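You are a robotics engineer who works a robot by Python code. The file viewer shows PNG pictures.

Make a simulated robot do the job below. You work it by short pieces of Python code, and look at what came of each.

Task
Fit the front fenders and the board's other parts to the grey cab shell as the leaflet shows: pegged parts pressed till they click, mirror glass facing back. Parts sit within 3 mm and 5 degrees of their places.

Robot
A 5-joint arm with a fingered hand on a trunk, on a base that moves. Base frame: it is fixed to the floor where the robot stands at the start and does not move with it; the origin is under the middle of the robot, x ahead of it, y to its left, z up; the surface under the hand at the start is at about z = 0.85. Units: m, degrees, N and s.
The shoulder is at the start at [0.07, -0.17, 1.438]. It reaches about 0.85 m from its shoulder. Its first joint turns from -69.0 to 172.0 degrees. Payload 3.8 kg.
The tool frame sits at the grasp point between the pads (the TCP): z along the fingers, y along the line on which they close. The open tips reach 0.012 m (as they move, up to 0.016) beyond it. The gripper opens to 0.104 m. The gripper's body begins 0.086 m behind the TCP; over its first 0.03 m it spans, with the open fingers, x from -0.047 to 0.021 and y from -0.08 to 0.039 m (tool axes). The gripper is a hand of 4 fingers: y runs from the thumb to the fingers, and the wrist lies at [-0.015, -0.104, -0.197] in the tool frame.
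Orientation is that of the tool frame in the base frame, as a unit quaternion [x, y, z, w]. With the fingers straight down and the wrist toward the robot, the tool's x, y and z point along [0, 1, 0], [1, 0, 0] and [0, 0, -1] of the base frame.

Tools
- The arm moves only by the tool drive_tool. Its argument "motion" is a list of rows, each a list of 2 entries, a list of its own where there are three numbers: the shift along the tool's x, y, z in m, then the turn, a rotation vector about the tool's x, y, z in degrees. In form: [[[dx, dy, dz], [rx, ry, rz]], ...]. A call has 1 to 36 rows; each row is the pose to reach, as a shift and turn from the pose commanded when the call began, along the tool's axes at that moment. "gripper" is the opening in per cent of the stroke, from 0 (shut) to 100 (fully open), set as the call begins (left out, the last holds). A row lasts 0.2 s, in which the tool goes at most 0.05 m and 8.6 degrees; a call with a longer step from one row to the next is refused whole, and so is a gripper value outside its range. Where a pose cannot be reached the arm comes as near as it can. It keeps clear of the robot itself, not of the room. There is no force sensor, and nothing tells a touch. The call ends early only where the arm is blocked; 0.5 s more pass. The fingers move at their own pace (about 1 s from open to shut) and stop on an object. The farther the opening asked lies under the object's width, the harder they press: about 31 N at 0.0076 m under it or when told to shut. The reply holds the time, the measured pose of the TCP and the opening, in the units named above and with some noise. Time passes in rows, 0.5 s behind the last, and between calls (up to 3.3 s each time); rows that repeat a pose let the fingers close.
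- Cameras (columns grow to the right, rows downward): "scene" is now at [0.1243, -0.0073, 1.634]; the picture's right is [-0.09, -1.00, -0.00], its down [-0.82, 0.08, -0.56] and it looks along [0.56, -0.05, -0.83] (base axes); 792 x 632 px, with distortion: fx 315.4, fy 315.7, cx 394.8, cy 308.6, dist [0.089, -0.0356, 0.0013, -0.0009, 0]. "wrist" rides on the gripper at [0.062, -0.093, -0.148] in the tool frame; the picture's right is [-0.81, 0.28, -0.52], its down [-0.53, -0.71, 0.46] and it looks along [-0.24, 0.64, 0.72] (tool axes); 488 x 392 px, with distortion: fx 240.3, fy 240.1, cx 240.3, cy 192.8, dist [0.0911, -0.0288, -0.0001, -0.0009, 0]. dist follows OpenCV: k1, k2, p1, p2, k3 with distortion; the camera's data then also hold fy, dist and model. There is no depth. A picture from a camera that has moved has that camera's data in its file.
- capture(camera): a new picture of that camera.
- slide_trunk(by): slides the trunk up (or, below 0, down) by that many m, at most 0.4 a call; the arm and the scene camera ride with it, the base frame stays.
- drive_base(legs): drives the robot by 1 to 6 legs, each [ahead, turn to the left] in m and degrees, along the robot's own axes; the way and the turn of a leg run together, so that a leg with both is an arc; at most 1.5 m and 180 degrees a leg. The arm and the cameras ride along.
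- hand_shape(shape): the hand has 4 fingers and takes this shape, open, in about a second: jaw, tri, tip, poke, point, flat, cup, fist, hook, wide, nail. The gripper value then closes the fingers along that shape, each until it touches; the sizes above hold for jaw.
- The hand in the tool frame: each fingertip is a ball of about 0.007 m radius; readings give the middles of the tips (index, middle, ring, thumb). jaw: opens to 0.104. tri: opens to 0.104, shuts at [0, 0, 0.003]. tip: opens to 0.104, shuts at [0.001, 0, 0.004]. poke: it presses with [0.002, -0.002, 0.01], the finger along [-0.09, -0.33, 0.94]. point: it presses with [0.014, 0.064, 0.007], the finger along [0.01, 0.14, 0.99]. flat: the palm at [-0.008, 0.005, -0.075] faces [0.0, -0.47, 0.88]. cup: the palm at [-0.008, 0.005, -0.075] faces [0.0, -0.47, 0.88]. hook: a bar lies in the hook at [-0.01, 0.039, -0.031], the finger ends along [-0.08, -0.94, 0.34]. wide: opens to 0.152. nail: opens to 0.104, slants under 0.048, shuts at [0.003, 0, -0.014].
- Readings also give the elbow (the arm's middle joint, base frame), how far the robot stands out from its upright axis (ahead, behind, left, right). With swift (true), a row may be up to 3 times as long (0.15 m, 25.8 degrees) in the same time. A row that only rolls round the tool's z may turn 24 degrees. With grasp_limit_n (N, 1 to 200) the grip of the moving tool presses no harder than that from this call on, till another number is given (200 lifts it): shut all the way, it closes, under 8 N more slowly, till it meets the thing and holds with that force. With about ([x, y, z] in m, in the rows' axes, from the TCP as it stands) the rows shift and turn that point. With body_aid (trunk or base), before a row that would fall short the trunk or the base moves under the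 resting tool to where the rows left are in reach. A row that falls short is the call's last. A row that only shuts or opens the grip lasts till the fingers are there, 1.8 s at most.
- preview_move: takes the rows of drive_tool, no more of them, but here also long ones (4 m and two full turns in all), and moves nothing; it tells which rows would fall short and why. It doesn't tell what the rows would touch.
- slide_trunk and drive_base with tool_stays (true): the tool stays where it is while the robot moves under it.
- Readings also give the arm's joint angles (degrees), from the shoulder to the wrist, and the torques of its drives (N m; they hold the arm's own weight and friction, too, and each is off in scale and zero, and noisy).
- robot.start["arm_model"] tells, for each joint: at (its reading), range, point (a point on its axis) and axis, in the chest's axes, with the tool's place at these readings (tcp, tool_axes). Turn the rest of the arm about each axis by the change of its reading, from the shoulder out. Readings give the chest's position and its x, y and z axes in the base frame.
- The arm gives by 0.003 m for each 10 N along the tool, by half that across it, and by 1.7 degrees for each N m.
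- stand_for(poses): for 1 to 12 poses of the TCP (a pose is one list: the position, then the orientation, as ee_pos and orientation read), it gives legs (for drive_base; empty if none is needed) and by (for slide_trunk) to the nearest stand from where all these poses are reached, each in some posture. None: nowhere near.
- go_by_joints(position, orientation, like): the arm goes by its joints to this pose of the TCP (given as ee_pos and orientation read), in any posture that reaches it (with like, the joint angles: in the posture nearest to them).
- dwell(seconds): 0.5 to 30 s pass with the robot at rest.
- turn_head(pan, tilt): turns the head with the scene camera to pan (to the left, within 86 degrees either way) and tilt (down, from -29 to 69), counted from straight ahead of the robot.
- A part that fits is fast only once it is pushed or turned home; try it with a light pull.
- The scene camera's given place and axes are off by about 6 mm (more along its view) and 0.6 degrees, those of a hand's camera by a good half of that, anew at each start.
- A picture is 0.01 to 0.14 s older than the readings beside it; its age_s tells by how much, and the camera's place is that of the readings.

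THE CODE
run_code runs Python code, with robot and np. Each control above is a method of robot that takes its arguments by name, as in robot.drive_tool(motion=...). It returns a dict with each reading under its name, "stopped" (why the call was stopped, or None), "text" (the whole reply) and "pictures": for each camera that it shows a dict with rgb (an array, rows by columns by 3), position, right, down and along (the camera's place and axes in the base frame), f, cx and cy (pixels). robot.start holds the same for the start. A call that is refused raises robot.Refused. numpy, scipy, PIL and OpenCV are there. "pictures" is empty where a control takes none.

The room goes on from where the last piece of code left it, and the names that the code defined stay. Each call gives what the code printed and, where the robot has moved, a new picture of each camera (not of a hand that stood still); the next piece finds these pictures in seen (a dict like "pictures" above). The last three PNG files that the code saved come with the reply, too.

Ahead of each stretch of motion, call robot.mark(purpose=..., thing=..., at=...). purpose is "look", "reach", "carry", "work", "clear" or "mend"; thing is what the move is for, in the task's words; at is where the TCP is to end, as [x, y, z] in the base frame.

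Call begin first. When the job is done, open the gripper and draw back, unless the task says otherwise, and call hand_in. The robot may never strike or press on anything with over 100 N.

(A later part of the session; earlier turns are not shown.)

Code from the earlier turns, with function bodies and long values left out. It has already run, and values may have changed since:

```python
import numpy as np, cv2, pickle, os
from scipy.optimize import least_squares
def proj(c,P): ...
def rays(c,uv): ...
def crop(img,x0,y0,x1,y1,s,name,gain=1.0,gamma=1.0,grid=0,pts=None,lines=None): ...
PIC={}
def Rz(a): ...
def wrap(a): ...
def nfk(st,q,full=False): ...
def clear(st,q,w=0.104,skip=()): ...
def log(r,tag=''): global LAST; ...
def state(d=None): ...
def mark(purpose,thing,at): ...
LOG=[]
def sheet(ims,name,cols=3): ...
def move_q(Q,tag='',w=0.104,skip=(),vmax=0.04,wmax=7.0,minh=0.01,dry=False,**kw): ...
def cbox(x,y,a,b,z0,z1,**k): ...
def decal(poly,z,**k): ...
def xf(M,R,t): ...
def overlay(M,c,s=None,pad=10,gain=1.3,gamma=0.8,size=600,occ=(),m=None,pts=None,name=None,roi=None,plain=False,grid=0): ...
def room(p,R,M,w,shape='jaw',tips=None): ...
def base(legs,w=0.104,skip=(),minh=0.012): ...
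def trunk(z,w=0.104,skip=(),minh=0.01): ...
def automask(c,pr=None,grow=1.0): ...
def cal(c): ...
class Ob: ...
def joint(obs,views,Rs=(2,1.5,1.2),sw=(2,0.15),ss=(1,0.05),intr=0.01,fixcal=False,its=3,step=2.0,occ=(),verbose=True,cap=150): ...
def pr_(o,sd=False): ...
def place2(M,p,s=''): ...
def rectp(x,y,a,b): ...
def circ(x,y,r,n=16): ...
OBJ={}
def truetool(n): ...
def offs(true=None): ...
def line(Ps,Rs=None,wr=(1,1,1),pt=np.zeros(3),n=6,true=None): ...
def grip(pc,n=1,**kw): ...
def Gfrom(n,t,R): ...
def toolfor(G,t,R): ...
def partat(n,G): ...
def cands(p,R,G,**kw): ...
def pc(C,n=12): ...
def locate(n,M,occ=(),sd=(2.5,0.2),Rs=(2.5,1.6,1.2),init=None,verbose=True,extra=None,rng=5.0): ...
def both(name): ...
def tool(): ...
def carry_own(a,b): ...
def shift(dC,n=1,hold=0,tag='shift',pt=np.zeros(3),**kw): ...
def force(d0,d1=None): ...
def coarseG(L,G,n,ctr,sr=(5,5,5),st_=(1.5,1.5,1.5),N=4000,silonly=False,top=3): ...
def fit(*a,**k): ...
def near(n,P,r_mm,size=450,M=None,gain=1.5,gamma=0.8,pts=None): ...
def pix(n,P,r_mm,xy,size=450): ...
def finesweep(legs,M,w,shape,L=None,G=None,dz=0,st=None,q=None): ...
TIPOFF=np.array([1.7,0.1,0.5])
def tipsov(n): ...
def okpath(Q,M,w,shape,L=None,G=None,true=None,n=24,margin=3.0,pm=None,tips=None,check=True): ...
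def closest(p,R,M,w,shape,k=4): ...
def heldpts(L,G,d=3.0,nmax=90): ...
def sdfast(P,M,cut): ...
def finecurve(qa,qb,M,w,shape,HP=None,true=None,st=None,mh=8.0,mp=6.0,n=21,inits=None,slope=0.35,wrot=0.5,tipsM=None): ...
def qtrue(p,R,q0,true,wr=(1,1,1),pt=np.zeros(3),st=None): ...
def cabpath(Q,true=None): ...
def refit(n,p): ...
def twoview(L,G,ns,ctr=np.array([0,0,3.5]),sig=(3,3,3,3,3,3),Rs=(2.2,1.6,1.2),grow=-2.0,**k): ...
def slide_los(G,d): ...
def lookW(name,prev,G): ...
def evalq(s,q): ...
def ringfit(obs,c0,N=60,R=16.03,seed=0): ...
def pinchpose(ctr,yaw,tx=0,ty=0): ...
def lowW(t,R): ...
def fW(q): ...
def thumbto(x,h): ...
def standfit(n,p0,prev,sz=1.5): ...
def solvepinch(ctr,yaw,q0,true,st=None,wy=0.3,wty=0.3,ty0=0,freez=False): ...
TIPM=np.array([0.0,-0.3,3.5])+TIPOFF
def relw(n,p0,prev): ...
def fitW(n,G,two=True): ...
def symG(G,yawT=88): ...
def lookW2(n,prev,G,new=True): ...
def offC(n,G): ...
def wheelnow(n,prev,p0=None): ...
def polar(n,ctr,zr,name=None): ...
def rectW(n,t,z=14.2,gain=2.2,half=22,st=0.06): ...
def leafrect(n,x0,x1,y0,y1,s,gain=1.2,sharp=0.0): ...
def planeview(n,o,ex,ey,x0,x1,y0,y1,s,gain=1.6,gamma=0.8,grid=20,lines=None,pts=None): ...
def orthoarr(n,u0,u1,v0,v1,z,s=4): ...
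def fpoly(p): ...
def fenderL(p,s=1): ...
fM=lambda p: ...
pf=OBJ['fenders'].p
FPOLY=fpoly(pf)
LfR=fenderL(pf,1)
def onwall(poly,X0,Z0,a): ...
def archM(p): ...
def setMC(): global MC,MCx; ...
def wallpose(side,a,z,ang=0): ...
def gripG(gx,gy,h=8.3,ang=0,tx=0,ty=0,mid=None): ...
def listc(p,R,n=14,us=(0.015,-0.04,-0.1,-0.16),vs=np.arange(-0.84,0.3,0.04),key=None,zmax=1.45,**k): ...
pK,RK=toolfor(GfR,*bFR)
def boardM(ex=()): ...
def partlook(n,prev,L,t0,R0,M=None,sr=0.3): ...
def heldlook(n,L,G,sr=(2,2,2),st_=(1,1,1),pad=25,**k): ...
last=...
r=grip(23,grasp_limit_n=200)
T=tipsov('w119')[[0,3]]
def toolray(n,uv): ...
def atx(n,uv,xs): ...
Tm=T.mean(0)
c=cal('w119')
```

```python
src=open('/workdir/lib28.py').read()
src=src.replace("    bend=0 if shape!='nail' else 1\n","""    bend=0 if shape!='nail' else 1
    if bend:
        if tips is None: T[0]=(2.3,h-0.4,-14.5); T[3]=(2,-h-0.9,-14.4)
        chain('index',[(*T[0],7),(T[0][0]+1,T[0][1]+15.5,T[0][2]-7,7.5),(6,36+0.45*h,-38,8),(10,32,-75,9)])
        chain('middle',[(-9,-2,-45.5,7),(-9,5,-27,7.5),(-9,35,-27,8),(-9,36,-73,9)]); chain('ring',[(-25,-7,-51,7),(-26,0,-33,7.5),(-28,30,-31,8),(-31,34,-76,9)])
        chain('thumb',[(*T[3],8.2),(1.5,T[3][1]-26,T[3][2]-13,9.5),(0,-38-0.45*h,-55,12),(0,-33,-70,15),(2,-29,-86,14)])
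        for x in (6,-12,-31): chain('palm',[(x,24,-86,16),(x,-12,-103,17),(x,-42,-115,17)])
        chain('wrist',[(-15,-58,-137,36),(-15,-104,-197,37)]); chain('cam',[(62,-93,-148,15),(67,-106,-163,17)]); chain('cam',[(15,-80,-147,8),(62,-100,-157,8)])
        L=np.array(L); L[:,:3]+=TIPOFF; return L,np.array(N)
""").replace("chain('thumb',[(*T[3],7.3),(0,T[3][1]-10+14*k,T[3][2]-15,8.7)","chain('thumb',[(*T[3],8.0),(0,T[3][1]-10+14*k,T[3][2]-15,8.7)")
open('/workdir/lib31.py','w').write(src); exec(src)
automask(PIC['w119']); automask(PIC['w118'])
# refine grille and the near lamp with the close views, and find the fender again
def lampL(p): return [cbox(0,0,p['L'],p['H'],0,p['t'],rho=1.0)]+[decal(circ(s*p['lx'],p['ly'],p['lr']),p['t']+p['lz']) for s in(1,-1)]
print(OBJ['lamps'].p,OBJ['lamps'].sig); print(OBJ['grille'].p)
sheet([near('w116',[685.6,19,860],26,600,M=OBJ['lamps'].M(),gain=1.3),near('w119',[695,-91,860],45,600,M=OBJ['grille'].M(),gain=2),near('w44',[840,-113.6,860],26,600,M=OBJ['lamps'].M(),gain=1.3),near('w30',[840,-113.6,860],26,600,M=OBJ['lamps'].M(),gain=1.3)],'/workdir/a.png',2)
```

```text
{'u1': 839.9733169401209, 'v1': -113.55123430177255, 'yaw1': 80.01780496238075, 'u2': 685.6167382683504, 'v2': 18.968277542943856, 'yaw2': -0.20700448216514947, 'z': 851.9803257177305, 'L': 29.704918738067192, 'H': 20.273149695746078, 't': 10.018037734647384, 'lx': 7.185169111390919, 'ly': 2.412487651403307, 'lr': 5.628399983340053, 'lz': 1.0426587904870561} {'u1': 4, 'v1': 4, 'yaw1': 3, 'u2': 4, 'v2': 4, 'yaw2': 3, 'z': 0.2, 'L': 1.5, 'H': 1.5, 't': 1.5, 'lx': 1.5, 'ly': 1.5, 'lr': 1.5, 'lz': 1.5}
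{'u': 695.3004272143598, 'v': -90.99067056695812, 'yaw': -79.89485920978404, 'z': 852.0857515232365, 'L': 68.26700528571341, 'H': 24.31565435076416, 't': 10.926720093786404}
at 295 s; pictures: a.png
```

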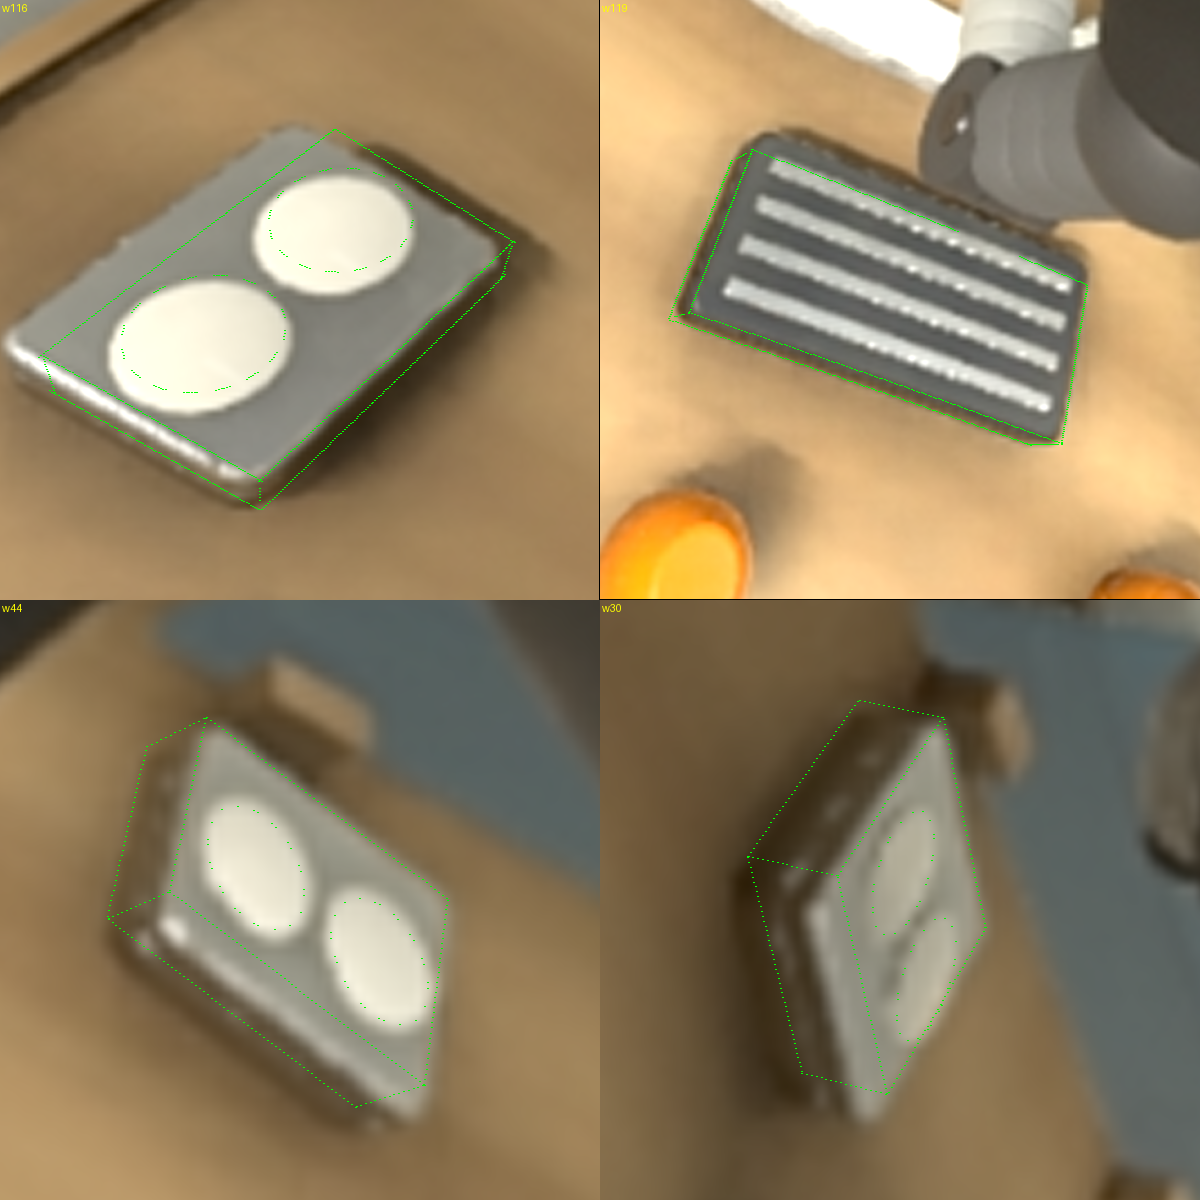

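```python
def grilleL(p): return [cbox(0,0,p['L'],p['H'],0,p['t'],rho=1.2)]+[decal(rectp(0,p['by']+k*p['bp'],p['bl'],p['bw']),p['t']+p['bz']) for k in(-1.5,-0.5,0.5,1.5)]
g=dict(OBJ['grille'].p); g.update(u=697.3,v=-90.7,H=29.0,z=852.6,t=10.0,by=0.,bp=5.9,bl=59.5,bw=2.5,bz=0.6)
OBJ['grille']=Ob('grille',lambda p:place2(grilleL(p),p),g,dict(u=2,v=2,yaw=2,z=0.2,L=1.5,H=1.5,t=1,by=0.5,bp=0.5,bl=2,bw=0.6,bz=0.4))
l=dict(OBJ['lamps'].p); l.update(H=25.5,ly=0.,lr=6.2,z=852.6,t=10.0,lz=0.8,u1=837.8,v1=-113.3,v2=21.0)
OBJ['lamps']=Ob('lamps',lambda p:place2(lampL(p),p,'1')+place2(lampL(p),p,'2'),l,dict(u1=3,v1=3,yaw1=3,u2=3,v2=3,yaw2=3,z=0.2,L=1.5,H=1.5,t=1.5,lx=1,ly=1,lr=1,lz=0.7))
fx=Ob('fenders',fM,pf,{},skip=('w117','w118','w119')); oth=[Ob(k,OBJ[k].fn,OBJ[k].p,{}) for k in ('doors','panel','bumper')]
for v in ('w117','w118'): automask(PIC[v])
VV=['w115','w116','w117','w118','w119','w44','w45','w30','w32','w8']
joint([OBJ['grille'],OBJ['lamps'],fx]+oth,VV,Rs=(3,2,1.5,1.2),fixcal=True,its=2,cap=300,step=1.5,sw=(2,0.15))
pr_(OBJ['grille']); pr_(OBJ['lamps'])
sheet([near('w116',[685.6,19,860],26,500,M=OBJ['lamps'].M(),gain=1.3),near('w119',[695,-91,860],45,500,M=OBJ['grille'].M(),gain=2),near('w44',[840,-113.6,860],26,500,M=OBJ['lamps'].M(),gain=1.3),near('w30',[840,-113.6,860],26,500,M=OBJ['lamps'].M(),gain=1.3)],'/workdir/a.png',2)
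```

```text
wrist [ 0.09  1.05  0.28  0.32  0.32 -0.08  0.   -0.   -0.   -0.  ] [0. 0. 0. 0. 0. 0. 0. 0. 0. 0.]
scene [ 5.78  8.07 10.81 -0.46  0.23  0.5  -0.   -0.   -0.    0.  ] [0. 0. 0. 0. 0. 0. 0. 0. 0. 0.]
w115 1119 0.21 own(C) [ 0.5 -0.4 -0.9] [-0.01  0.43 -0.04]
w116 918 0.33 own(C) [-2.1 -1.3  1. ] [ 0.14 -0.11 -0.15]
w117 1085 0.19 own(C) [-1.2  0.5 -0.4] [-0.04  0.03 -0.08]
w118 991 0.18 own(C) [-0.3 -1.3 -2.1] [-0.02  0.06 -0.08]
w119 973 0.19 own(C) [-0.  -1.2 -1.7] [-0.03  0.04 -0.07]
w44 312 0.2 own(C) [-0.  -1.2 -0.7] [-0.01  0.08  0.04]
w45 298 0.19 own(C) [ 0.  -1.4 -0.3] [ 0.08  0.15 -0.01]
w30 283 0.26 own(C) [ 0.6  1.  -0.1] [ 0.01 -0.04 -0.01]
w32 259 0.25 own(C) [ 0.9  1.1 -0.6] [-0.11  0.16  0.12]
w8 1369 0.16 own(C) [ 2.3  1.1 -0.9] [-0.03  0.03 -0.07]
grille u=697.2 v=-90.5 yaw=-80.1 z=852.6 L=68.3 H=28.0 t=9.7 by=0.1 bp=6.0 bl=59.7 bw=2.2 bz=0.5
lamps u1=837.6 v1=-112.8 yaw1=79.8 u2=686.3 v2=21.2 yaw2=-0.2 z=852.5 L=30.1 H=23.5 t=10.0 lx=7.0 ly=0.1 lr=6.2 lz=0.8
at 295 s; pictures: a.png
```

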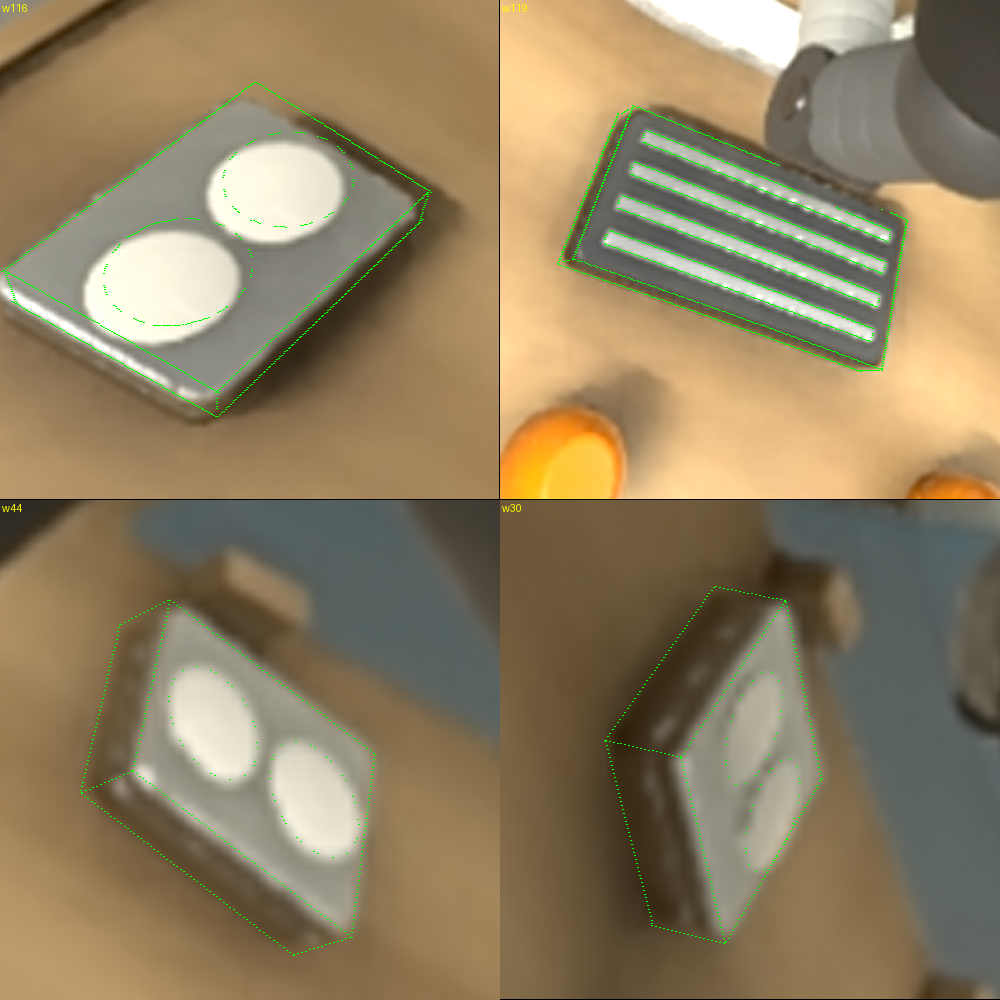

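```python
Mref=OBJ['grille'].M()+OBJ['lamps'].M()+OBJ['doors'].M()
for n in ('w115','w116','w117','w118','w119'):
    pt,Rt=locate(n,Mref+(place2(LfR,pf,'1') if n in('w115','w116') else []),init=None,rng=4); print('    TCP over board %.1f'%(pt[2]*1000-852.6),'tips',(tipsov(n)[[0,1,3],2]-852.6).round(1))
p2=fit(lambda p:place2(LfR,p,'1'),{**pf,'u1':738.5},dict(u1=4,v1=4,yaw1=4),['w118','w119'],Rs=(5,3,2,1.2))
pf.update(p2); OBJ['fenders'].p=pf; bFR=(np.array([pf['u1'],pf['v1'],pf['z']]),Rz(pf['yaw1']))
NAILM=np.array([2.15,-0.7,-14.45])+TIPOFF
for gx in (0,6,12):
  for gy in (-2,-3.5):
    p,R=toolfor(gripG(gx,gy,h=8.5,mid=NAILM),*bFR); print(gx,gy,room(p*1000,R,OBJ['grille'].M(),20,'nail')['thumb'],room(p*1000,R,place2(LfR,pf,'1'),20,'nail'))
```

```text
w115 n 1115 mad 0.21 true-cam [-0.6 -0.5 -1.6] [-0.05  0.47 -0.04] true-ee [-1.1 -0.3 -0. ] true-fk [-0.6 -0.5 -1.6]
    TCP over board 36.3 tips [31.7 31.6 32.4]
w116 n 1204 mad 0.21 true-cam [ 0.5 -0.8  0. ] [-0.1   0.41 -0.07] true-ee [-0.3 -1.2 -1.5] true-fk [ 0.5 -0.8  0. ]
    TCP over board 13.8 tips [ 9.1  8.8 11.7]
w117 n 1086 mad 0.19 true-cam [-1.3  0.3 -0.3] [-0.02 -0.   -0.08] true-ee [-1.2 -0.1 -1.6] true-fk [-1.3  0.3 -0.3]
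    TCP over board 15.0 tips [10.4 10.7 11.2]
w118 n 994 mad 0.19 true-cam [-0.6 -1.5 -2.2] [ 0.    0.05 -0.07] true-ee [-0.8 -0.3 -0.4] true-fk [-0.6 -1.5 -2.2]
    TCP over board 49.8 tips [45.1 44.7 46.8]
w119 n 971 mad 0.19 true-cam [-0.2 -1.4 -1.8] [-0.01  0.04 -0.06] true-ee [-1.9 -0.7 -1.3] true-fk [-0.2 -1.4 -1.8]
    TCP over board 50.6 tips [64.7 97.5 64.6]
u1=734.82(0.09) v1=-69.90(0.22) yaw1=96.20(0.26)
   w118:n100/0.56 w119:n99/0.68
0 -2 -4.6 {'index': 3.9, 'middle': 5.4, 'ring': 10.2, 'thumb': 2.8, 'palm': 56.0, 'wrist': 97.3, 'cam': 143.1}
0 -3.5 -3.5 {'index': 5.4, 'middle': 5.4, 'ring': 10.3, 'thumb': 1.3, 'palm': 56.1, 'wrist': 96.7, 'cam': 142.4}
6 -2 -4.3 {'index': 3.9, 'middle': 5.4, 'ring': 10.6, 'thumb': 2.4, 'palm': 56.5, 'wrist': 97.2, 'cam': 143.1}
6 -3.5 -3.5 {'index': 5.4, 'middle': 5.4, 'ring': 10.7, 'thumb': 0.9, 'palm': 56.6, 'wrist': 96.6, 'cam': 142.4}
12 -2 -4.0 {'index': 3.7, 'middle': 5.4, 'ring': 10.7, 'thumb': 2.0, 'palm': 57.2, 'wrist': 97.0, 'cam': 143.1}
12 -3.5 -3.4 {'index': 5.2, 'middle': 5.4, 'ring': 10.9, 'thumb': 0.5, 'palm': 57.4, 'wrist': 96.5, 'cam': 142.4}
at 295 s; pictures: none, as the robot has not moved
```

```python
G0=Gfrom('w118',np.array([739.0,-70,852.7]),Rz(96.5)); G0=coarseG(LfR,G0,'w118',G0[0],sr=(0.1,0.1,2),st_=(3,3,0.2),N=3000); t_,R_=partat('w118',G0)
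p2=fit(lambda p:place2(LfR,p,'1'),{**pf,'u1':t_[0],'v1':t_[1],'yaw1':np.degrees(np.arctan2(R_[1,0],R_[0,0]))},dict(u1=4,v1=4,yaw1=4),['w118','w119'],Rs=(2.5,1.6,1.2))
sheet([overlay(place2(LfR,p2,'1'),n,size=700,gain=1.0,pad=15) for n in ('w118','w119')],'/workdir/a.png',2)
```

```text
u1=732.96(0.05) v1=-70.77(0.13) yaw1=95.88(0.16)
   w118:n131/0.22 w119:n103/0.19
at 295 s; pictures: a.png
```

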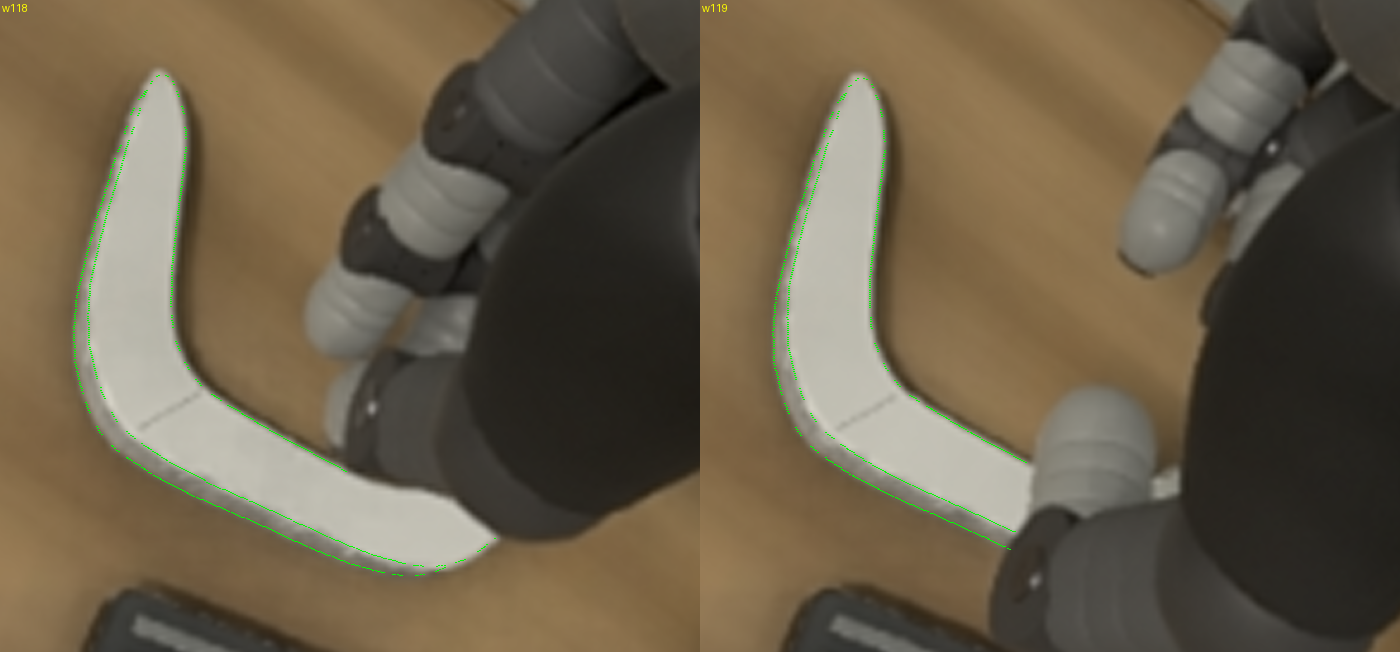

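```python
pf.update(p2); OBJ['fenders'].p=pf; bFR=(np.array([pf['u1'],pf['v1'],pf['z']]),Rz(pf['yaw1']))
true=truetool('w119'); THM=np.array([2.0,-20.2,-14.4])+TIPOFF
pv,Rv_=toolfor(gripG(-2,15.0,h=16.5,mid=THM),*bFR)
print(room(pv*1000,Rv_,OBJ['grille'].M(),23.5,'nail',LAST['fingertips']),room(pv*1000,Rv_,place2(LfR,pf,'1'),23.5,'nail',LAST['fingertips']))
Q=line([pv+[0,0,0.014],pv],[Rv_,Rv_],true=true,n=3)
okpath(Q,boardM(),23.5,'nail',true=true,margin=0.5,tips=LAST['fingertips'])
d0=LAST
r=move_q(Q,'down',w=0.02,skip=('parts','table'),vmax=0.018); print(r['fingertips'],force(d0))
both('120'); pt,Rt=locate('w120',Mref+place2(LfR,pf,'1'),init=carry_own('w119','w120'),rng=3)
print('tips in part frame',((tipsov('w120')-bFR[0])@bFR[1])[[0,3]].round(1).tolist())
overlay(boardM(),'w120',roi=(150,140,330,370),size=900,gain=1.4,name='/workdir/a.png');
```

```text
{'index': 42.0, 'middle': 31.6, 'ring': 30.2, 'thumb': 2.1, 'palm': 76.7, 'wrist': 93.6, 'cam': 133.1} {'index': 10.4, 'middle': 13.4, 'ring': 18.2, 'thumb': 5.3, 'palm': 64.1, 'wrist': 103.9, 'cam': 149.1}
orientation left over (tool axes) [ 1.16  1.35 -0.9 ]
room {'index': (10.5, 1.0), 'middle': (13.2, 1.0), 'ring': (17.3, 1.0), 'thumb': (2.7, 1.0)} qm 37.0
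5 rows {'hand': 0.174, 'at': 0.0, 'arm': 0.08, 'self': 0.174, 'qm': 37.0} every row is in reach
t 296.0 stop None | st [ 0.0167 -0.3569 63.9993  1.3791] q [ 33.   29.2  38.9 -48.2  46.5] 
  tcp [ 0.7393 -0.074   0.8561] y [ 0.9922  0.123  -0.0212] z [-0.0238  0.0192 -0.9995] w 0.0239 nail
[[0.0023, 0.0188, -0.0145], [-0.0093, -0.0042, -0.0474], [-0.0251, -0.0067, -0.0551], [0.002, -0.0202, -0.0144]] [-0.2 -0.4  0.3]
w120 n 1020 mad 0.24 true-cam [-0.4 -0.5 -2.1] [ 0.02  0.17 -0.1 ] true-ee [-0.9 -0.7 -1. ] true-fk [-0.4 -0.5 -2.1]
tips in part frame [[-0.4, -24.2, 16.0], [-1.4, 14.8, 16.8]]
at 296 s; pictures: scene, wrist, a.png
```

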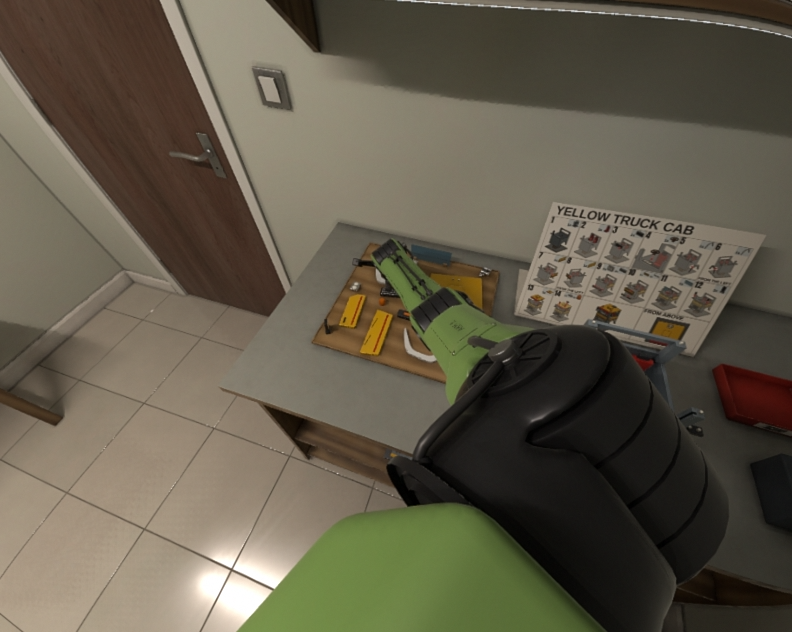

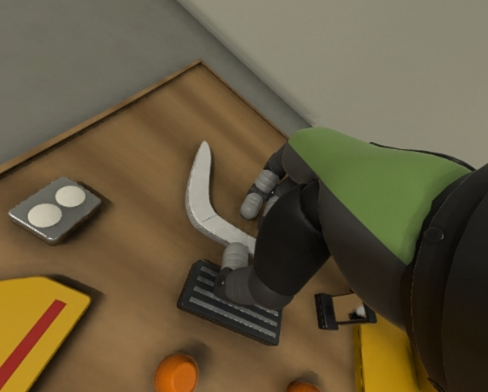

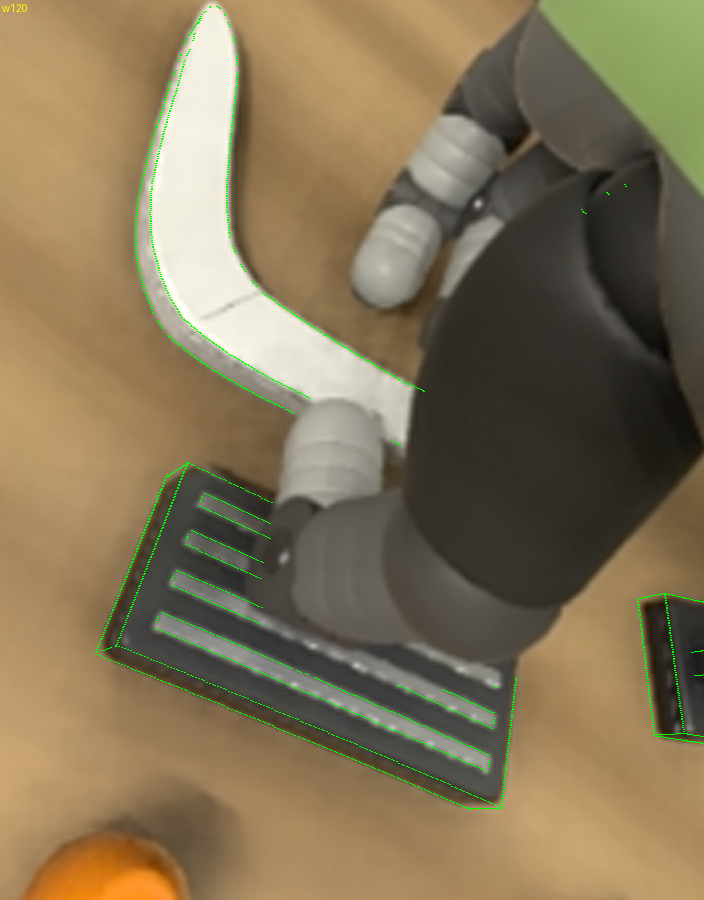

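```python
true=truetool('w120'); pth=THM/1000
P=[toolfor(gripG(-2,y,h=h,mid=THM),*bFR) for y,h in ((13.8,14.6),(7,11.2),(0.5,8.0))]
Q=line([p for p,R in P],[R for p,R in P],true=true,n=2,pt=pth,wr=(3,1,1))
okpath(Q,Mref,23.5,'nail',true=true,margin=0,tips=LAST['fingertips'])
d0=LAST
r=move_q(Q,'slant',w=0.02,skip=('parts','table'),vmax=0.006); print(r['fingertips'],force(d0))
both('121'); pt,Rt=locate('w121',Mref,init=carry_own('w120','w121'),rng=3)
def refind(n,L,t0,R0,sr=3,st=3):
    G0=Gfrom(n,t0,R0); G0=coarseG(L,G0,n,G0[0],sr=(0.05,0.05,sr),st_=(st,st,0.1),N=3000); t_,R_=partat(n,G0)
    p=fit(lambda p:place2(L,p),dict(u=t_[0],v=t_[1],z=t0[2],yaw=np.degrees(np.arctan2(R_[1,0],R_[0,0]))),dict(u=4,v=4,yaw=4),[n],Rs=(2.5,1.6,1.2))
    t,R=np.array([p['u'],p['v'],p['z']]),Rz(p['yaw']); print('tips in part frame',((tipsov(n)-t)@R)[[0,1,3]].round(1).tolist()); return t,R
t_,R_=refind('w121',LfR,bFR[0]+[11,0,0],bFR[1],st=4)
overlay(Mref+xf(LfR,R_,t_),'w121',roi=(150,130,330,370),size=900,gain=1.4,name='/workdir/a.png');
```

```text
orientation left over (tool axes) [ 0.22  2.85 -1.87]
room {'thumb': (0.3, 0.78)} qm 25.1
5 rows {'hand': 0.161, 'at': 0.99, 'arm': 0.069, 'self': 0.174, 'qm': 25.1} every row is in reach
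t 297.4 stop None | st [ 0.0147 -0.3583 63.9871  1.3789] q [ 39.9  29.1  24.9 -38.5  43.8] 
  tcp [ 0.7548 -0.0694  0.8522] y [ 0.9912  0.1318 -0.0088] z [-0.0155  0.0496 -0.9986] w 0.0239 nail
[[0.0023, 0.0188, -0.0145], [-0.0093, -0.0042, -0.0474], [-0.0251, -0.0067, -0.0551], [0.002, -0.0202, -0.0144]] [  2.2   2.3 -11. ]
w121 n 709 mad 0.41 true-cam [ 0.6 -0.6  0. ] [-0.15 -0.06 -0.1 ] true-ee [-1.1 -1.2 -0.2] true-fk [ 0.6 -0.6  0. ]
u=745.86(0.07) v=-67.83(0.17) yaw=94.85(0.20)
   w121:n124/0.22
tips in part frame [[0.8, -26.3, 13.4], [-13.5, -4.2, 45.8], [-1.3, 12.6, 13.5]]
at 297 s; pictures: scene, wrist, a.png
```

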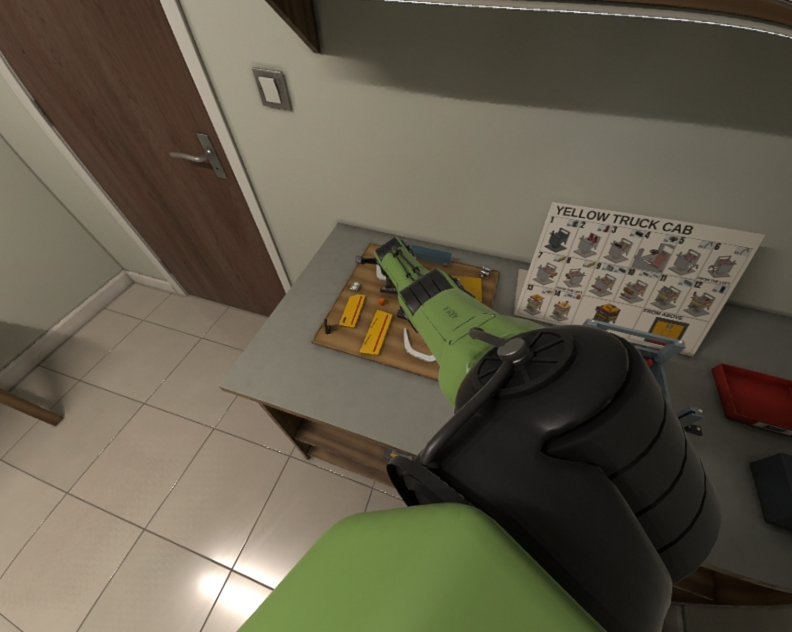

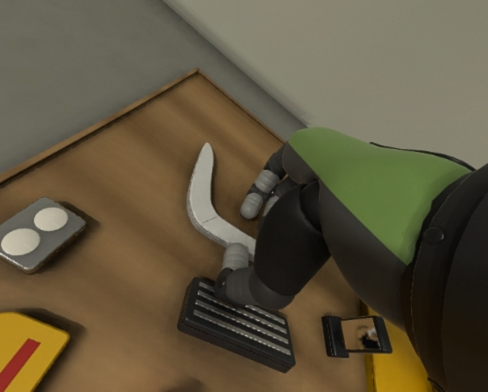

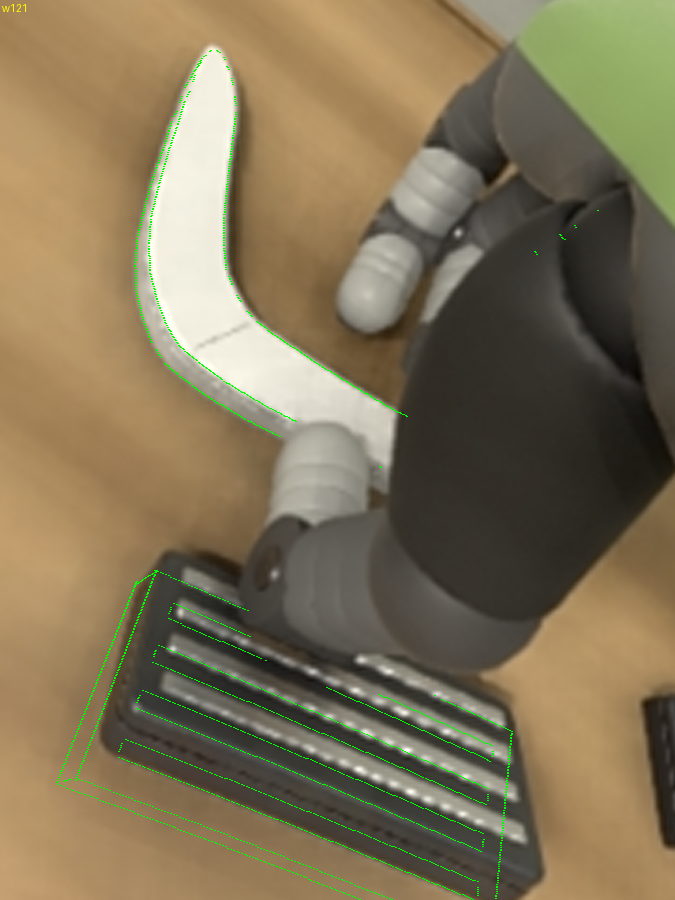

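```python
mark('mend','grille',tool()[0]+[0,0,0.007])
r=log(robot.slide_trunk(by=0.008),'trunk'); print(r['fingertips'],force(d0))
both('122'); Mref2=OBJ['lamps'].M()+OBJ['doors'].M()+OBJ['mirrors'].M()
pt,Rt=locate('w122',Mref2+xf(LfR,R_,t_),init=carry_own('w120','w122'),rng=3)
t_,R_=refind('w122',LfR,t_,R_,st=2)
overlay(Mref+xf(LfR,R_,t_),'w122',roi=(150,130,330,385),size=900,gain=1.4,name='/workdir/a.png');
```

```text
[[0.0023, 0.0188, -0.0145], [-0.0093, -0.0042, -0.0474], [-0.0251, -0.0067, -0.0551], [0.0034, -0.0201, -0.015]] [-0.   0.3 -0.1]
w122 n 583 mad 0.33 true-cam [-0.6 -0.9 -1.4] [ 0.22 -0.19  0.03] true-ee [-1.5 -0.3  0. ] true-fk [-0.6 -0.9 -1.4]
u=745.81(0.07) v=-67.62(0.17) yaw=94.84(0.21)
   w122:n127/0.24
tips in part frame [[-2.9, -24.9, 15.6], [-17.4, -2.5, 47.8], [-3.7, 14.1, 16.1]]
at 298 s; pictures: scene, wrist, a.png
```

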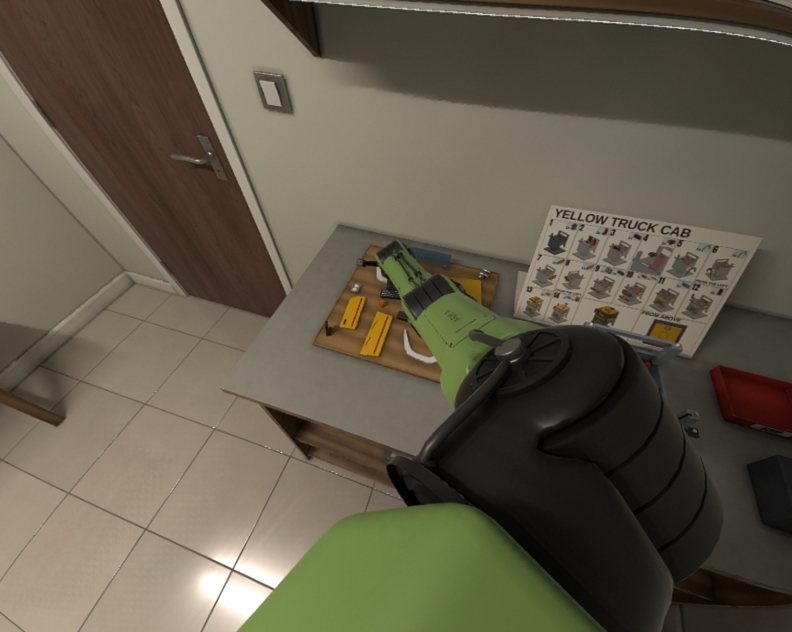

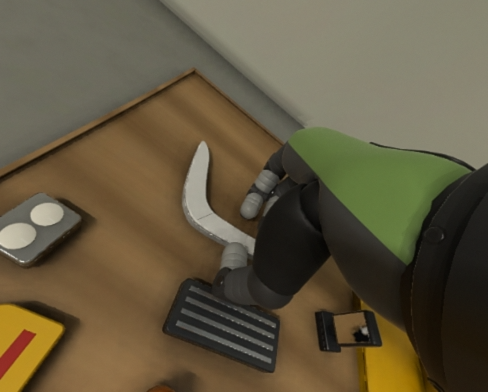

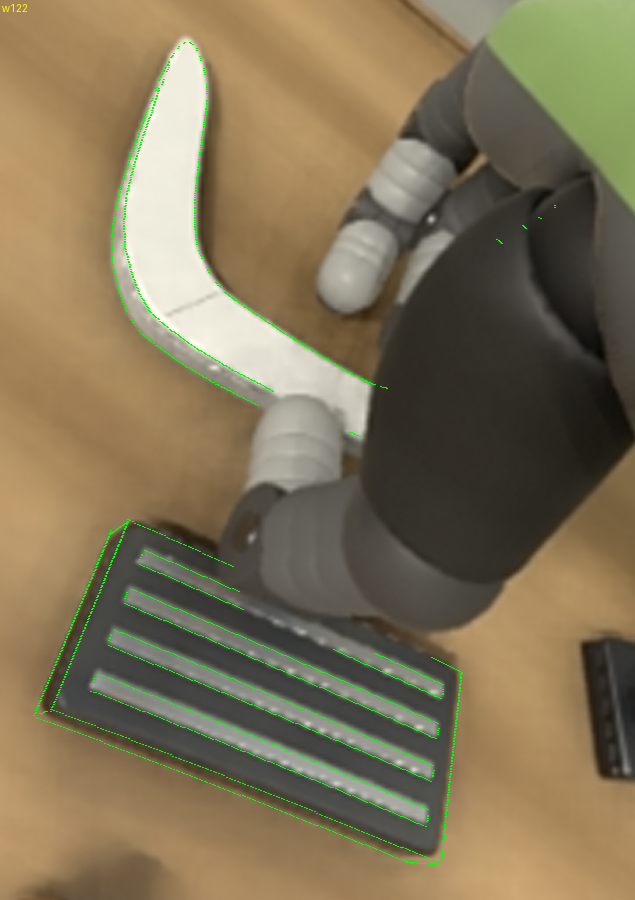

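```python
src=open('/workdir/lib31.py').read().replace("(1.5,T[3][1]-26,T[3][2]-13,9.5)","(1.5,T[3][1]-27,T[3][2]-7.5,9.5)").replace("chain('thumb',[(*T[3],8.2),","chain('thumb',[(*T[3],8.5),")
open('/workdir/lib31.py','w').write(src); exec(src)
bFR=(t_,R_); pf.update(u1=t_[0],v1=t_[1],yaw1=np.degrees(np.arctan2(R_[1,0],R_[0,0]))); OBJ['fenders'].p=pf
def chord(poly,P,d):
    out=[]
    for a,b in zip(poly,np.roll(poly,-1,0)):
        e=b-a; den=d[0]*e[1]-d[1]*e[0]
        if abs(den)<1e-9: continue
        s=((a-P)[0]*e[1]-(a-P)[1]*e[0])/den; u=((a-P)[0]*d[1]-(a-P)[1]*d[0])/den
        if 0<=u<1 and abs(s)<15: out.append((round(s,1),round(np.degrees(np.arcsin((e@d)/np.linalg.norm(e))),0)))
    return sorted(out)
for gx,ang in ((17,-8),(17,-12),(19,-10),(19,-14),(21,-12),(21,-16),(23,-16)):
    d=Rz(ang)[:2,1]; p,R=toolfor(gripG(gx,-2.2,h=8.5,ang=ang,mid=NAILM),*bFR)
    print(gx,ang,chord(FPOLY,np.array([gx,-2.2]),d),room(p*1000,R,OBJ['grille'].M(),24,'nail')['thumb'],room(p*1000,R,xf(LfR,R_,t_),24,'nail'))
```

```text
17 -8 [(np.float64(-7.0), np.float64(3.0)), (np.float64(7.7), np.float64(-8.0))] -1.8 {'index': 5.6, 'middle': 5.4, 'ring': 10.5, 'thumb': 3.2, 'palm': 56.7, 'wrist': 97.3, 'cam': 142.8}
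17 -12 [(np.float64(-7.0), np.float64(7.0)), (np.float64(7.8), np.float64(-12.0))] 0.6 {'index': 5.5, 'middle': 5.3, 'ring': 10.3, 'thumb': 3.0, 'palm': 56.3, 'wrist': 97.4, 'cam': 142.4}
19 -10 [(np.float64(-7.2), np.float64(5.0)), (np.float64(7.7), np.float64(-4.0))] 1.1 {'index': 5.4, 'middle': 5.4, 'ring': 10.3, 'thumb': 3.3, 'palm': 56.6, 'wrist': 97.3, 'cam': 142.8}
19 -14 [(np.float64(-7.2), np.float64(9.0)), (np.float64(7.8), np.float64(-8.0))] 3.7 {'index': 5.3, 'middle': 5.3, 'ring': 10.2, 'thumb': 3.2, 'palm': 56.3, 'wrist': 97.5, 'cam': 142.5}
21 -12 [(np.float64(-7.4), np.float64(7.0)), (np.float64(7.5), np.float64(-6.0))] 4.2 {'index': 5.1, 'middle': 5.3, 'ring': 10.3, 'thumb': 3.4, 'palm': 56.5, 'wrist': 97.4, 'cam': 142.9}
21 -16 [(np.float64(-7.5), np.float64(11.0)), (np.float64(7.6), np.float64(-10.0))] 6.9 {'index': 5.0, 'middle': 5.3, 'ring': 10.1, 'thumb': 3.3, 'palm': 56.2, 'wrist': 97.5, 'cam': 142.7}
23 -16 [(np.float64(-8.0), np.float64(-5.0)), (np.float64(7.4), np.float64(-10.0))] 8.7 {'index': 4.5, 'middle': 5.3, 'ring': 10.1, 'thumb': 3.5, 'palm': 56.2, 'wrist': 97.5, 'cam': 143.0}
at 298 s; pictures: none, as the robot has not moved
```

```python
true=truetool('w122'); st,q0,dp,dR=offs(true)
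Gc=gripG(20.5,-2.2,h=9,ang=-12,mid=NAILM); pe,Re=toolfor(Gc,*bFR)
for z in (1.386,1.36,1.34,1.32,1.30,1.28):
    s=st.copy(); s[3]=z; q=qtrue(pe,Re,q0+[-5,0,15,-10,0],true,wr=(3,1,1.5),pt=NAILM/1000,st=s); print(z,q.round(1),qtrue.err.round(1),clear(s,q,0.02,('parts','table'))[1].round(3))
```

```text
1.386 [ 40.5  27.6  20.9 -32.4  57.9] [ 1.8 14.  -5.2] 0.063
1.36 [ 36.1  28.6  35.2 -44.9  59. ] [ 1.8 11.5 -4.4] 0.066
1.34 [ 34.6  29.3  42.1 -51.4  59.3] [ 1.6 10.3 -3.8] 0.067
1.32 [ 33.8  30.   47.4 -56.9  59.3] [ 1.4  9.3 -3.4] 0.067
1.3 [ 33.6  30.6  51.8 -61.9  59.1] [ 1.2  8.4 -2.9] 0.068
1.28 [ 33.8  31.3  55.5 -66.4  58.7] [ 1.1  7.5 -2.6] 0.059
at 298 s; pictures: none, as the robot has not moved
```

```python
hs=np.arange(55,80,1.0); GG=np.c_[np.full(len(hs),st[0]),np.full(len(hs),st[1]),hs]
C=cands(pe-dp,dR.T@Re,GG,w=0.03,ac=0.03,mm=8); pc(C[C[:,3]<1.46],20)
```

```text
u 0.02 v -0.36 h  70 z 1.249 q [ 32.  38.  60. -78.  60.] sens [-0.3 -1.7  0.5] arm 0.039
  u 0.02 v -0.36 h  71 z 1.273 q [ 31.  38.  56. -74.  62.] sens [-0.3 -1.6  0.6] arm 0.060
  u 0.02 v -0.36 h  72 z 1.293 q [ 30.  38.  53. -70.  63.] sens [-0.3 -1.6  0.7] arm 0.071
  u 0.02 v -0.36 h  73 z 1.310 q [ 29.  38.  49. -67.  64.] sens [-0.4 -1.6  0.8] arm 0.071
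  u 0.02 v -0.36 h  74 z 1.326 q [ 29.  39.  46. -64.  65.] sens [-0.4 -1.6  0.9] arm 0.071
  u 0.02 v -0.36 h  75 z 1.339 q [ 29.  39.  43. -61.  66.] sens [-0.5 -1.6  1. ] arm 0.071
  u 0.02 v -0.36 h  76 z 1.351 q [ 29.  39.  40. -58.  67.] sens [-0.6 -1.6  1.1] arm 0.071
  u 0.02 v -0.36 h  78 z 1.370 q [ 29.  40.  33. -53.  68.] sens [-1.  -1.8  1.4] arm 0.071
  u 0.02 v -0.36 h  79 z 1.378 q [ 29.  40.  29. -50.  68.] sens [-1.3 -1.9  1.6] arm 0.071
at 298 s; pictures: none, as the robot has not moved
```

```python
def solvepinch(ctr,yaw,q0,true,st=None,wy=3,wty=0.1,ty0=0,freez=False,mid=None,lev=0.7):
    s_,_,dp,dR=offs(true); st=s_ if st is None else st; mid=TIPM if mid is None else mid
    def pose(x):
        s=st.copy()
        if freez: s[3]=x[5]/100
        p,R=nfk(s,x[:5]); return (p+dp)*1000,dR@R
    def ang(R): return wrap(np.degrees(np.arctan2(R[1,1],R[0,1]))-yaw),np.degrees(np.arcsin(R[2,1])),np.degrees(np.arcsin(R[2,0]))
    def f(x):
        p,R=pose(x); A=ang(R); return np.r_[(p+R@mid-ctr)*10,A[0]*wy,(A[1]-lev)*3,(A[2]-ty0)*wty]
    x=least_squares(f,np.r_[q0,st[3]*100] if freez else np.array(q0,float)).x; p,R=pose(x); solvepinch.pose=(p,R); solvepinch.ang=np.round(ang(R),1); return x
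ctr=bFR[0]+bFR[1]@[20.5,-2.2,9.0]; yawT=pf['yaw1']-90-12
for z in (1.36,1.34,1.32,1.30):
    s=st.copy(); s[3]=z; q=solvepinch(ctr,yawT,[34,29,45,-55,59],true,st=s,mid=NAILM,lev=0); p,R=solvepinch.pose
    print(z,q.round(1),solvepinch.ang,room(p,R,OBJ['grille'].M(),24,'nail')['thumb'],room(p,R,boardM(),24,'nail'),clear(s,q,0.02,('parts','table'))[1].round(3))
```

```text
1.36 [ 31.   29.   41.2 -42.2  69. ] [ 0.  -0.  18.9] 2.0 {'index': 5.2, 'middle': 1.5, 'ring': 0.4, 'thumb': 2.0, 'palm': 41.7, 'wrist': 73.9, 'cam': 121.9} 0.055
1.34 [ 30.5  29.7  46.7 -49.1  67.8] [ 0.  -0.  16.5] 2.2 {'index': 5.2, 'middle': 2.1, 'ring': 1.8, 'thumb': 2.2, 'palm': 43.9, 'wrist': 76.1, 'cam': 122.9} 0.058
1.32 [ 30.6  30.4  51.1 -55.1  66.5] [ 0.  -0.  14.5] 2.4 {'index': 5.2, 'middle': 2.6, 'ring': 3.0, 'thumb': 2.4, 'palm': 45.8, 'wrist': 77.9, 'cam': 123.6} 0.06
1.3 [ 31.   31.   54.8 -60.4  65.1] [ 0.  -0.  12.6] 2.6 {'index': 5.2, 'middle': 3.0, 'ring': 4.0, 'thumb': 2.6, 'palm': 47.4, 'wrist': 79.3, 'cam': 124.3} 0.062
at 298 s; pictures: none, as the robot has not moved
```

```python
s=st.copy(); s[2]=72; s[3]=1.293; x=solvepinch(ctr,yawT,[30,38,53,-70,63],true,st=s,mid=NAILM,lev=0,wty=3,freez=True); s[3]=x[5]/100; qE=x[:5]; print(s,qE.round(1),solvepinch.ang)
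MBr=boardM(); qup=qtrue(true[0]+[0,0,0.04],true[1],q0+[-5,0,15,-10,0],true)
Q=finecurve(q0,qE,MBr,24,'nail',true=true,mh=14,inits=[[qup]]); okpath(Q,MBr,24,'nail',true=true,margin=4)
s1=st.copy(); assert finesweep([[0,72-st[2]]],MBr,24,'nail',q=qE,dz=s[3]+0.02-st[3])>8
mark('mend','right fender',solvepinch.pose[0]/1000)
r=move_q(Q,'new posture',w=0.024,skip=('parts','table'),vmax=0.035)
r=base([[0,72-state()[2]]],w=0.024,skip=('parts','table'))
r=trunk(s[3]+0.02,w=0.024,skip=('parts','table'))
both('123'); Mref=OBJ['grille'].M()+Mref2
pt,Rt=locate('w123',Mref+xf(LfR,*bFR[::-1]),init=None,rng=6)
t_,R_=refind('w123',LfR,*bFR,st=1.5)
overlay(Mref+xf(LfR,R_,t_),'w123',roi=(100,130,360,385),size=900,gain=1.4,name='/workdir/a.png');
```

```text
[ 0.0168 -0.3572 72.      1.293 ] [ 29.8  38.2  52.8 -70.4  63.1] [-0. -0.  0.]
room {'index': (10.8, 0.0), 'middle': (11.9, 0.0), 'ring': (15.6, 0.0), 'thumb': (2.7, 0.0)} qm 25.0
fine sweep {'hand': 16.4}
5 rows {'hand': 0.134, 'at': 0.99, 'arm': 0.076, 'self': 0.187, 'qm': 25.0} every row is in reach
t 299.7 stop None | st [ 0.0172 -0.3568 63.9993  1.3865] q [ 29.8  38.2  52.6 -70.1  62.8] 
  tcp [ 0.7837 -0.1557  0.9429] y [ 0.9666 -0.2562 -0.0044] z [-0.006  -0.0056 -1.    ] w 0.0242 nail
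{'hand': 0.134, 'arm': 0.117, 'umax': 0.017, 'end': array([ 0.0172, -0.3568, 72.    ,  1.3865])}
base None [ 0.0164 -0.3565 72.0333  1.3869]
trunk None [ 0.015  -0.358  72.039   1.3125]
w123 n 971 mad 0.29 true-cam [ 0.3  0.9 -0.1] [0.54 0.32 0.01] true-ee [-0.5  0.  -0.1] true-fk [ 0.3  0.9 -0.1]
u=745.79(0.13) v=-67.78(0.21) yaw=95.03(0.25)
   w123:n97/0.20
tips in part frame [[18.1, -21.5, 29.4], [11.2, 3.2, 62.4], [27.1, 16.4, 30.1]]
at 303 s; pictures: scene, wrist, a.png
```

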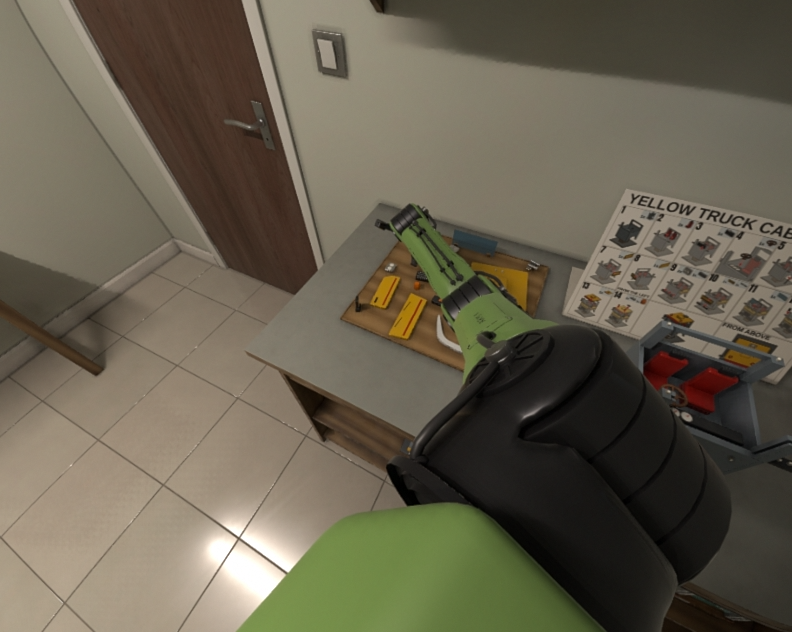

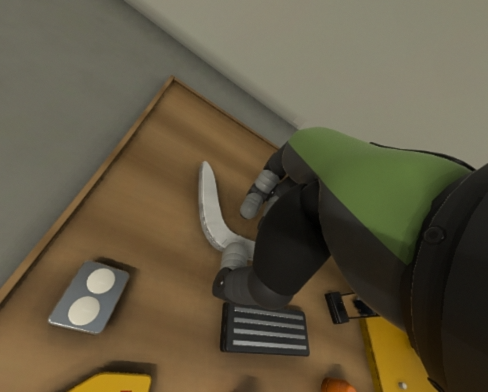

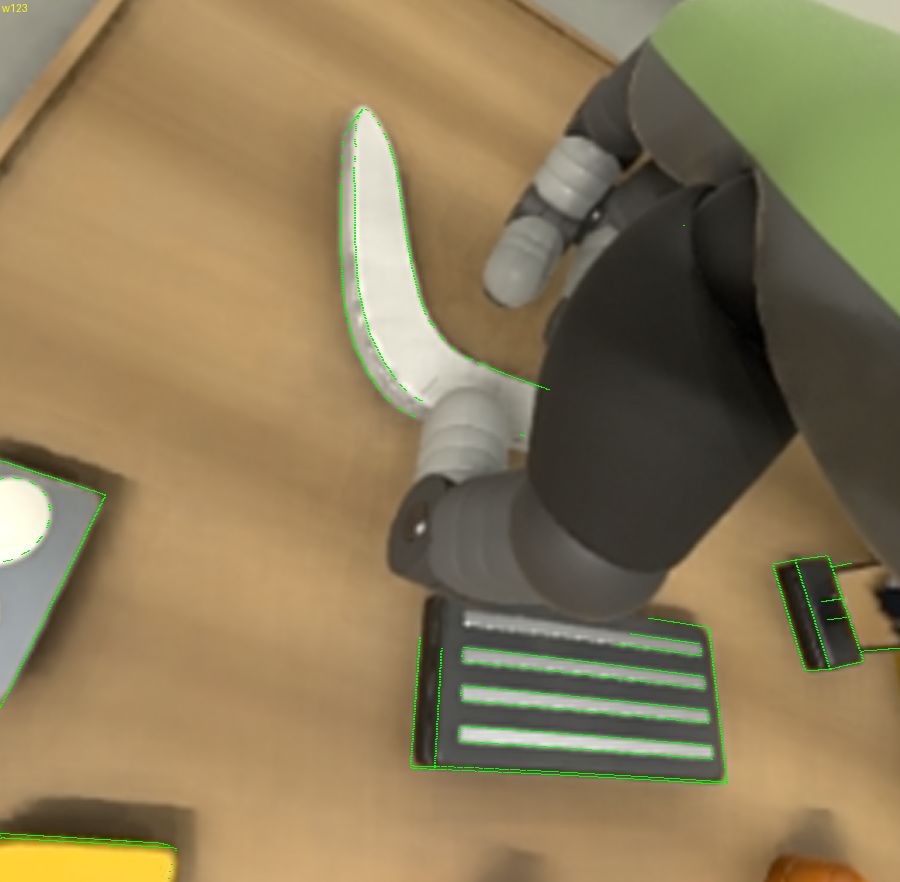

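```python
dC=R_@[-2.5,0.4,-13.0]; r=shift(dC,n=2,pt=NAILM/1000); d0=LAST
both('124'); pt,Rt=locate('w124',Mref+xf(LfR,*bFR[::-1]),init=carry_own('w123','w124'),rng=3)
T=((tipsov('w124')-bFR[0])@bFR[1])[[0,3]]; print(T.round(1),T.mean(0).round(1),room(pt*1000-[0,0,T[:,2].mean()-9],Rt,boardM(),24,'nail'))
```

```text
shift asked [ -0.2  -2.5 -13. ] went [ -1.1  -2.7 -14.2] w 0.0242 None tq [12.12  6.78  3.85  0.46  0.19]
w124 n 1020 mad 0.35 true-cam [ 0.8  0.4 -0.2] [ 0.13  0.25 -0.16] true-ee [-0.8  0.1 -0.2] true-fk [ 0.8  0.4 -0.2]
[[ 14.9 -20.5  15. ]
 [ 23.9  17.3  15.8]] [19.4 -1.6 15.4] {'index': 4.6, 'middle': 5.4, 'ring': 10.3, 'thumb': 2.1, 'palm': 56.3, 'wrist': 86.2, 'cam': 118.7}
at 303 s; pictures: scene, wrist
```

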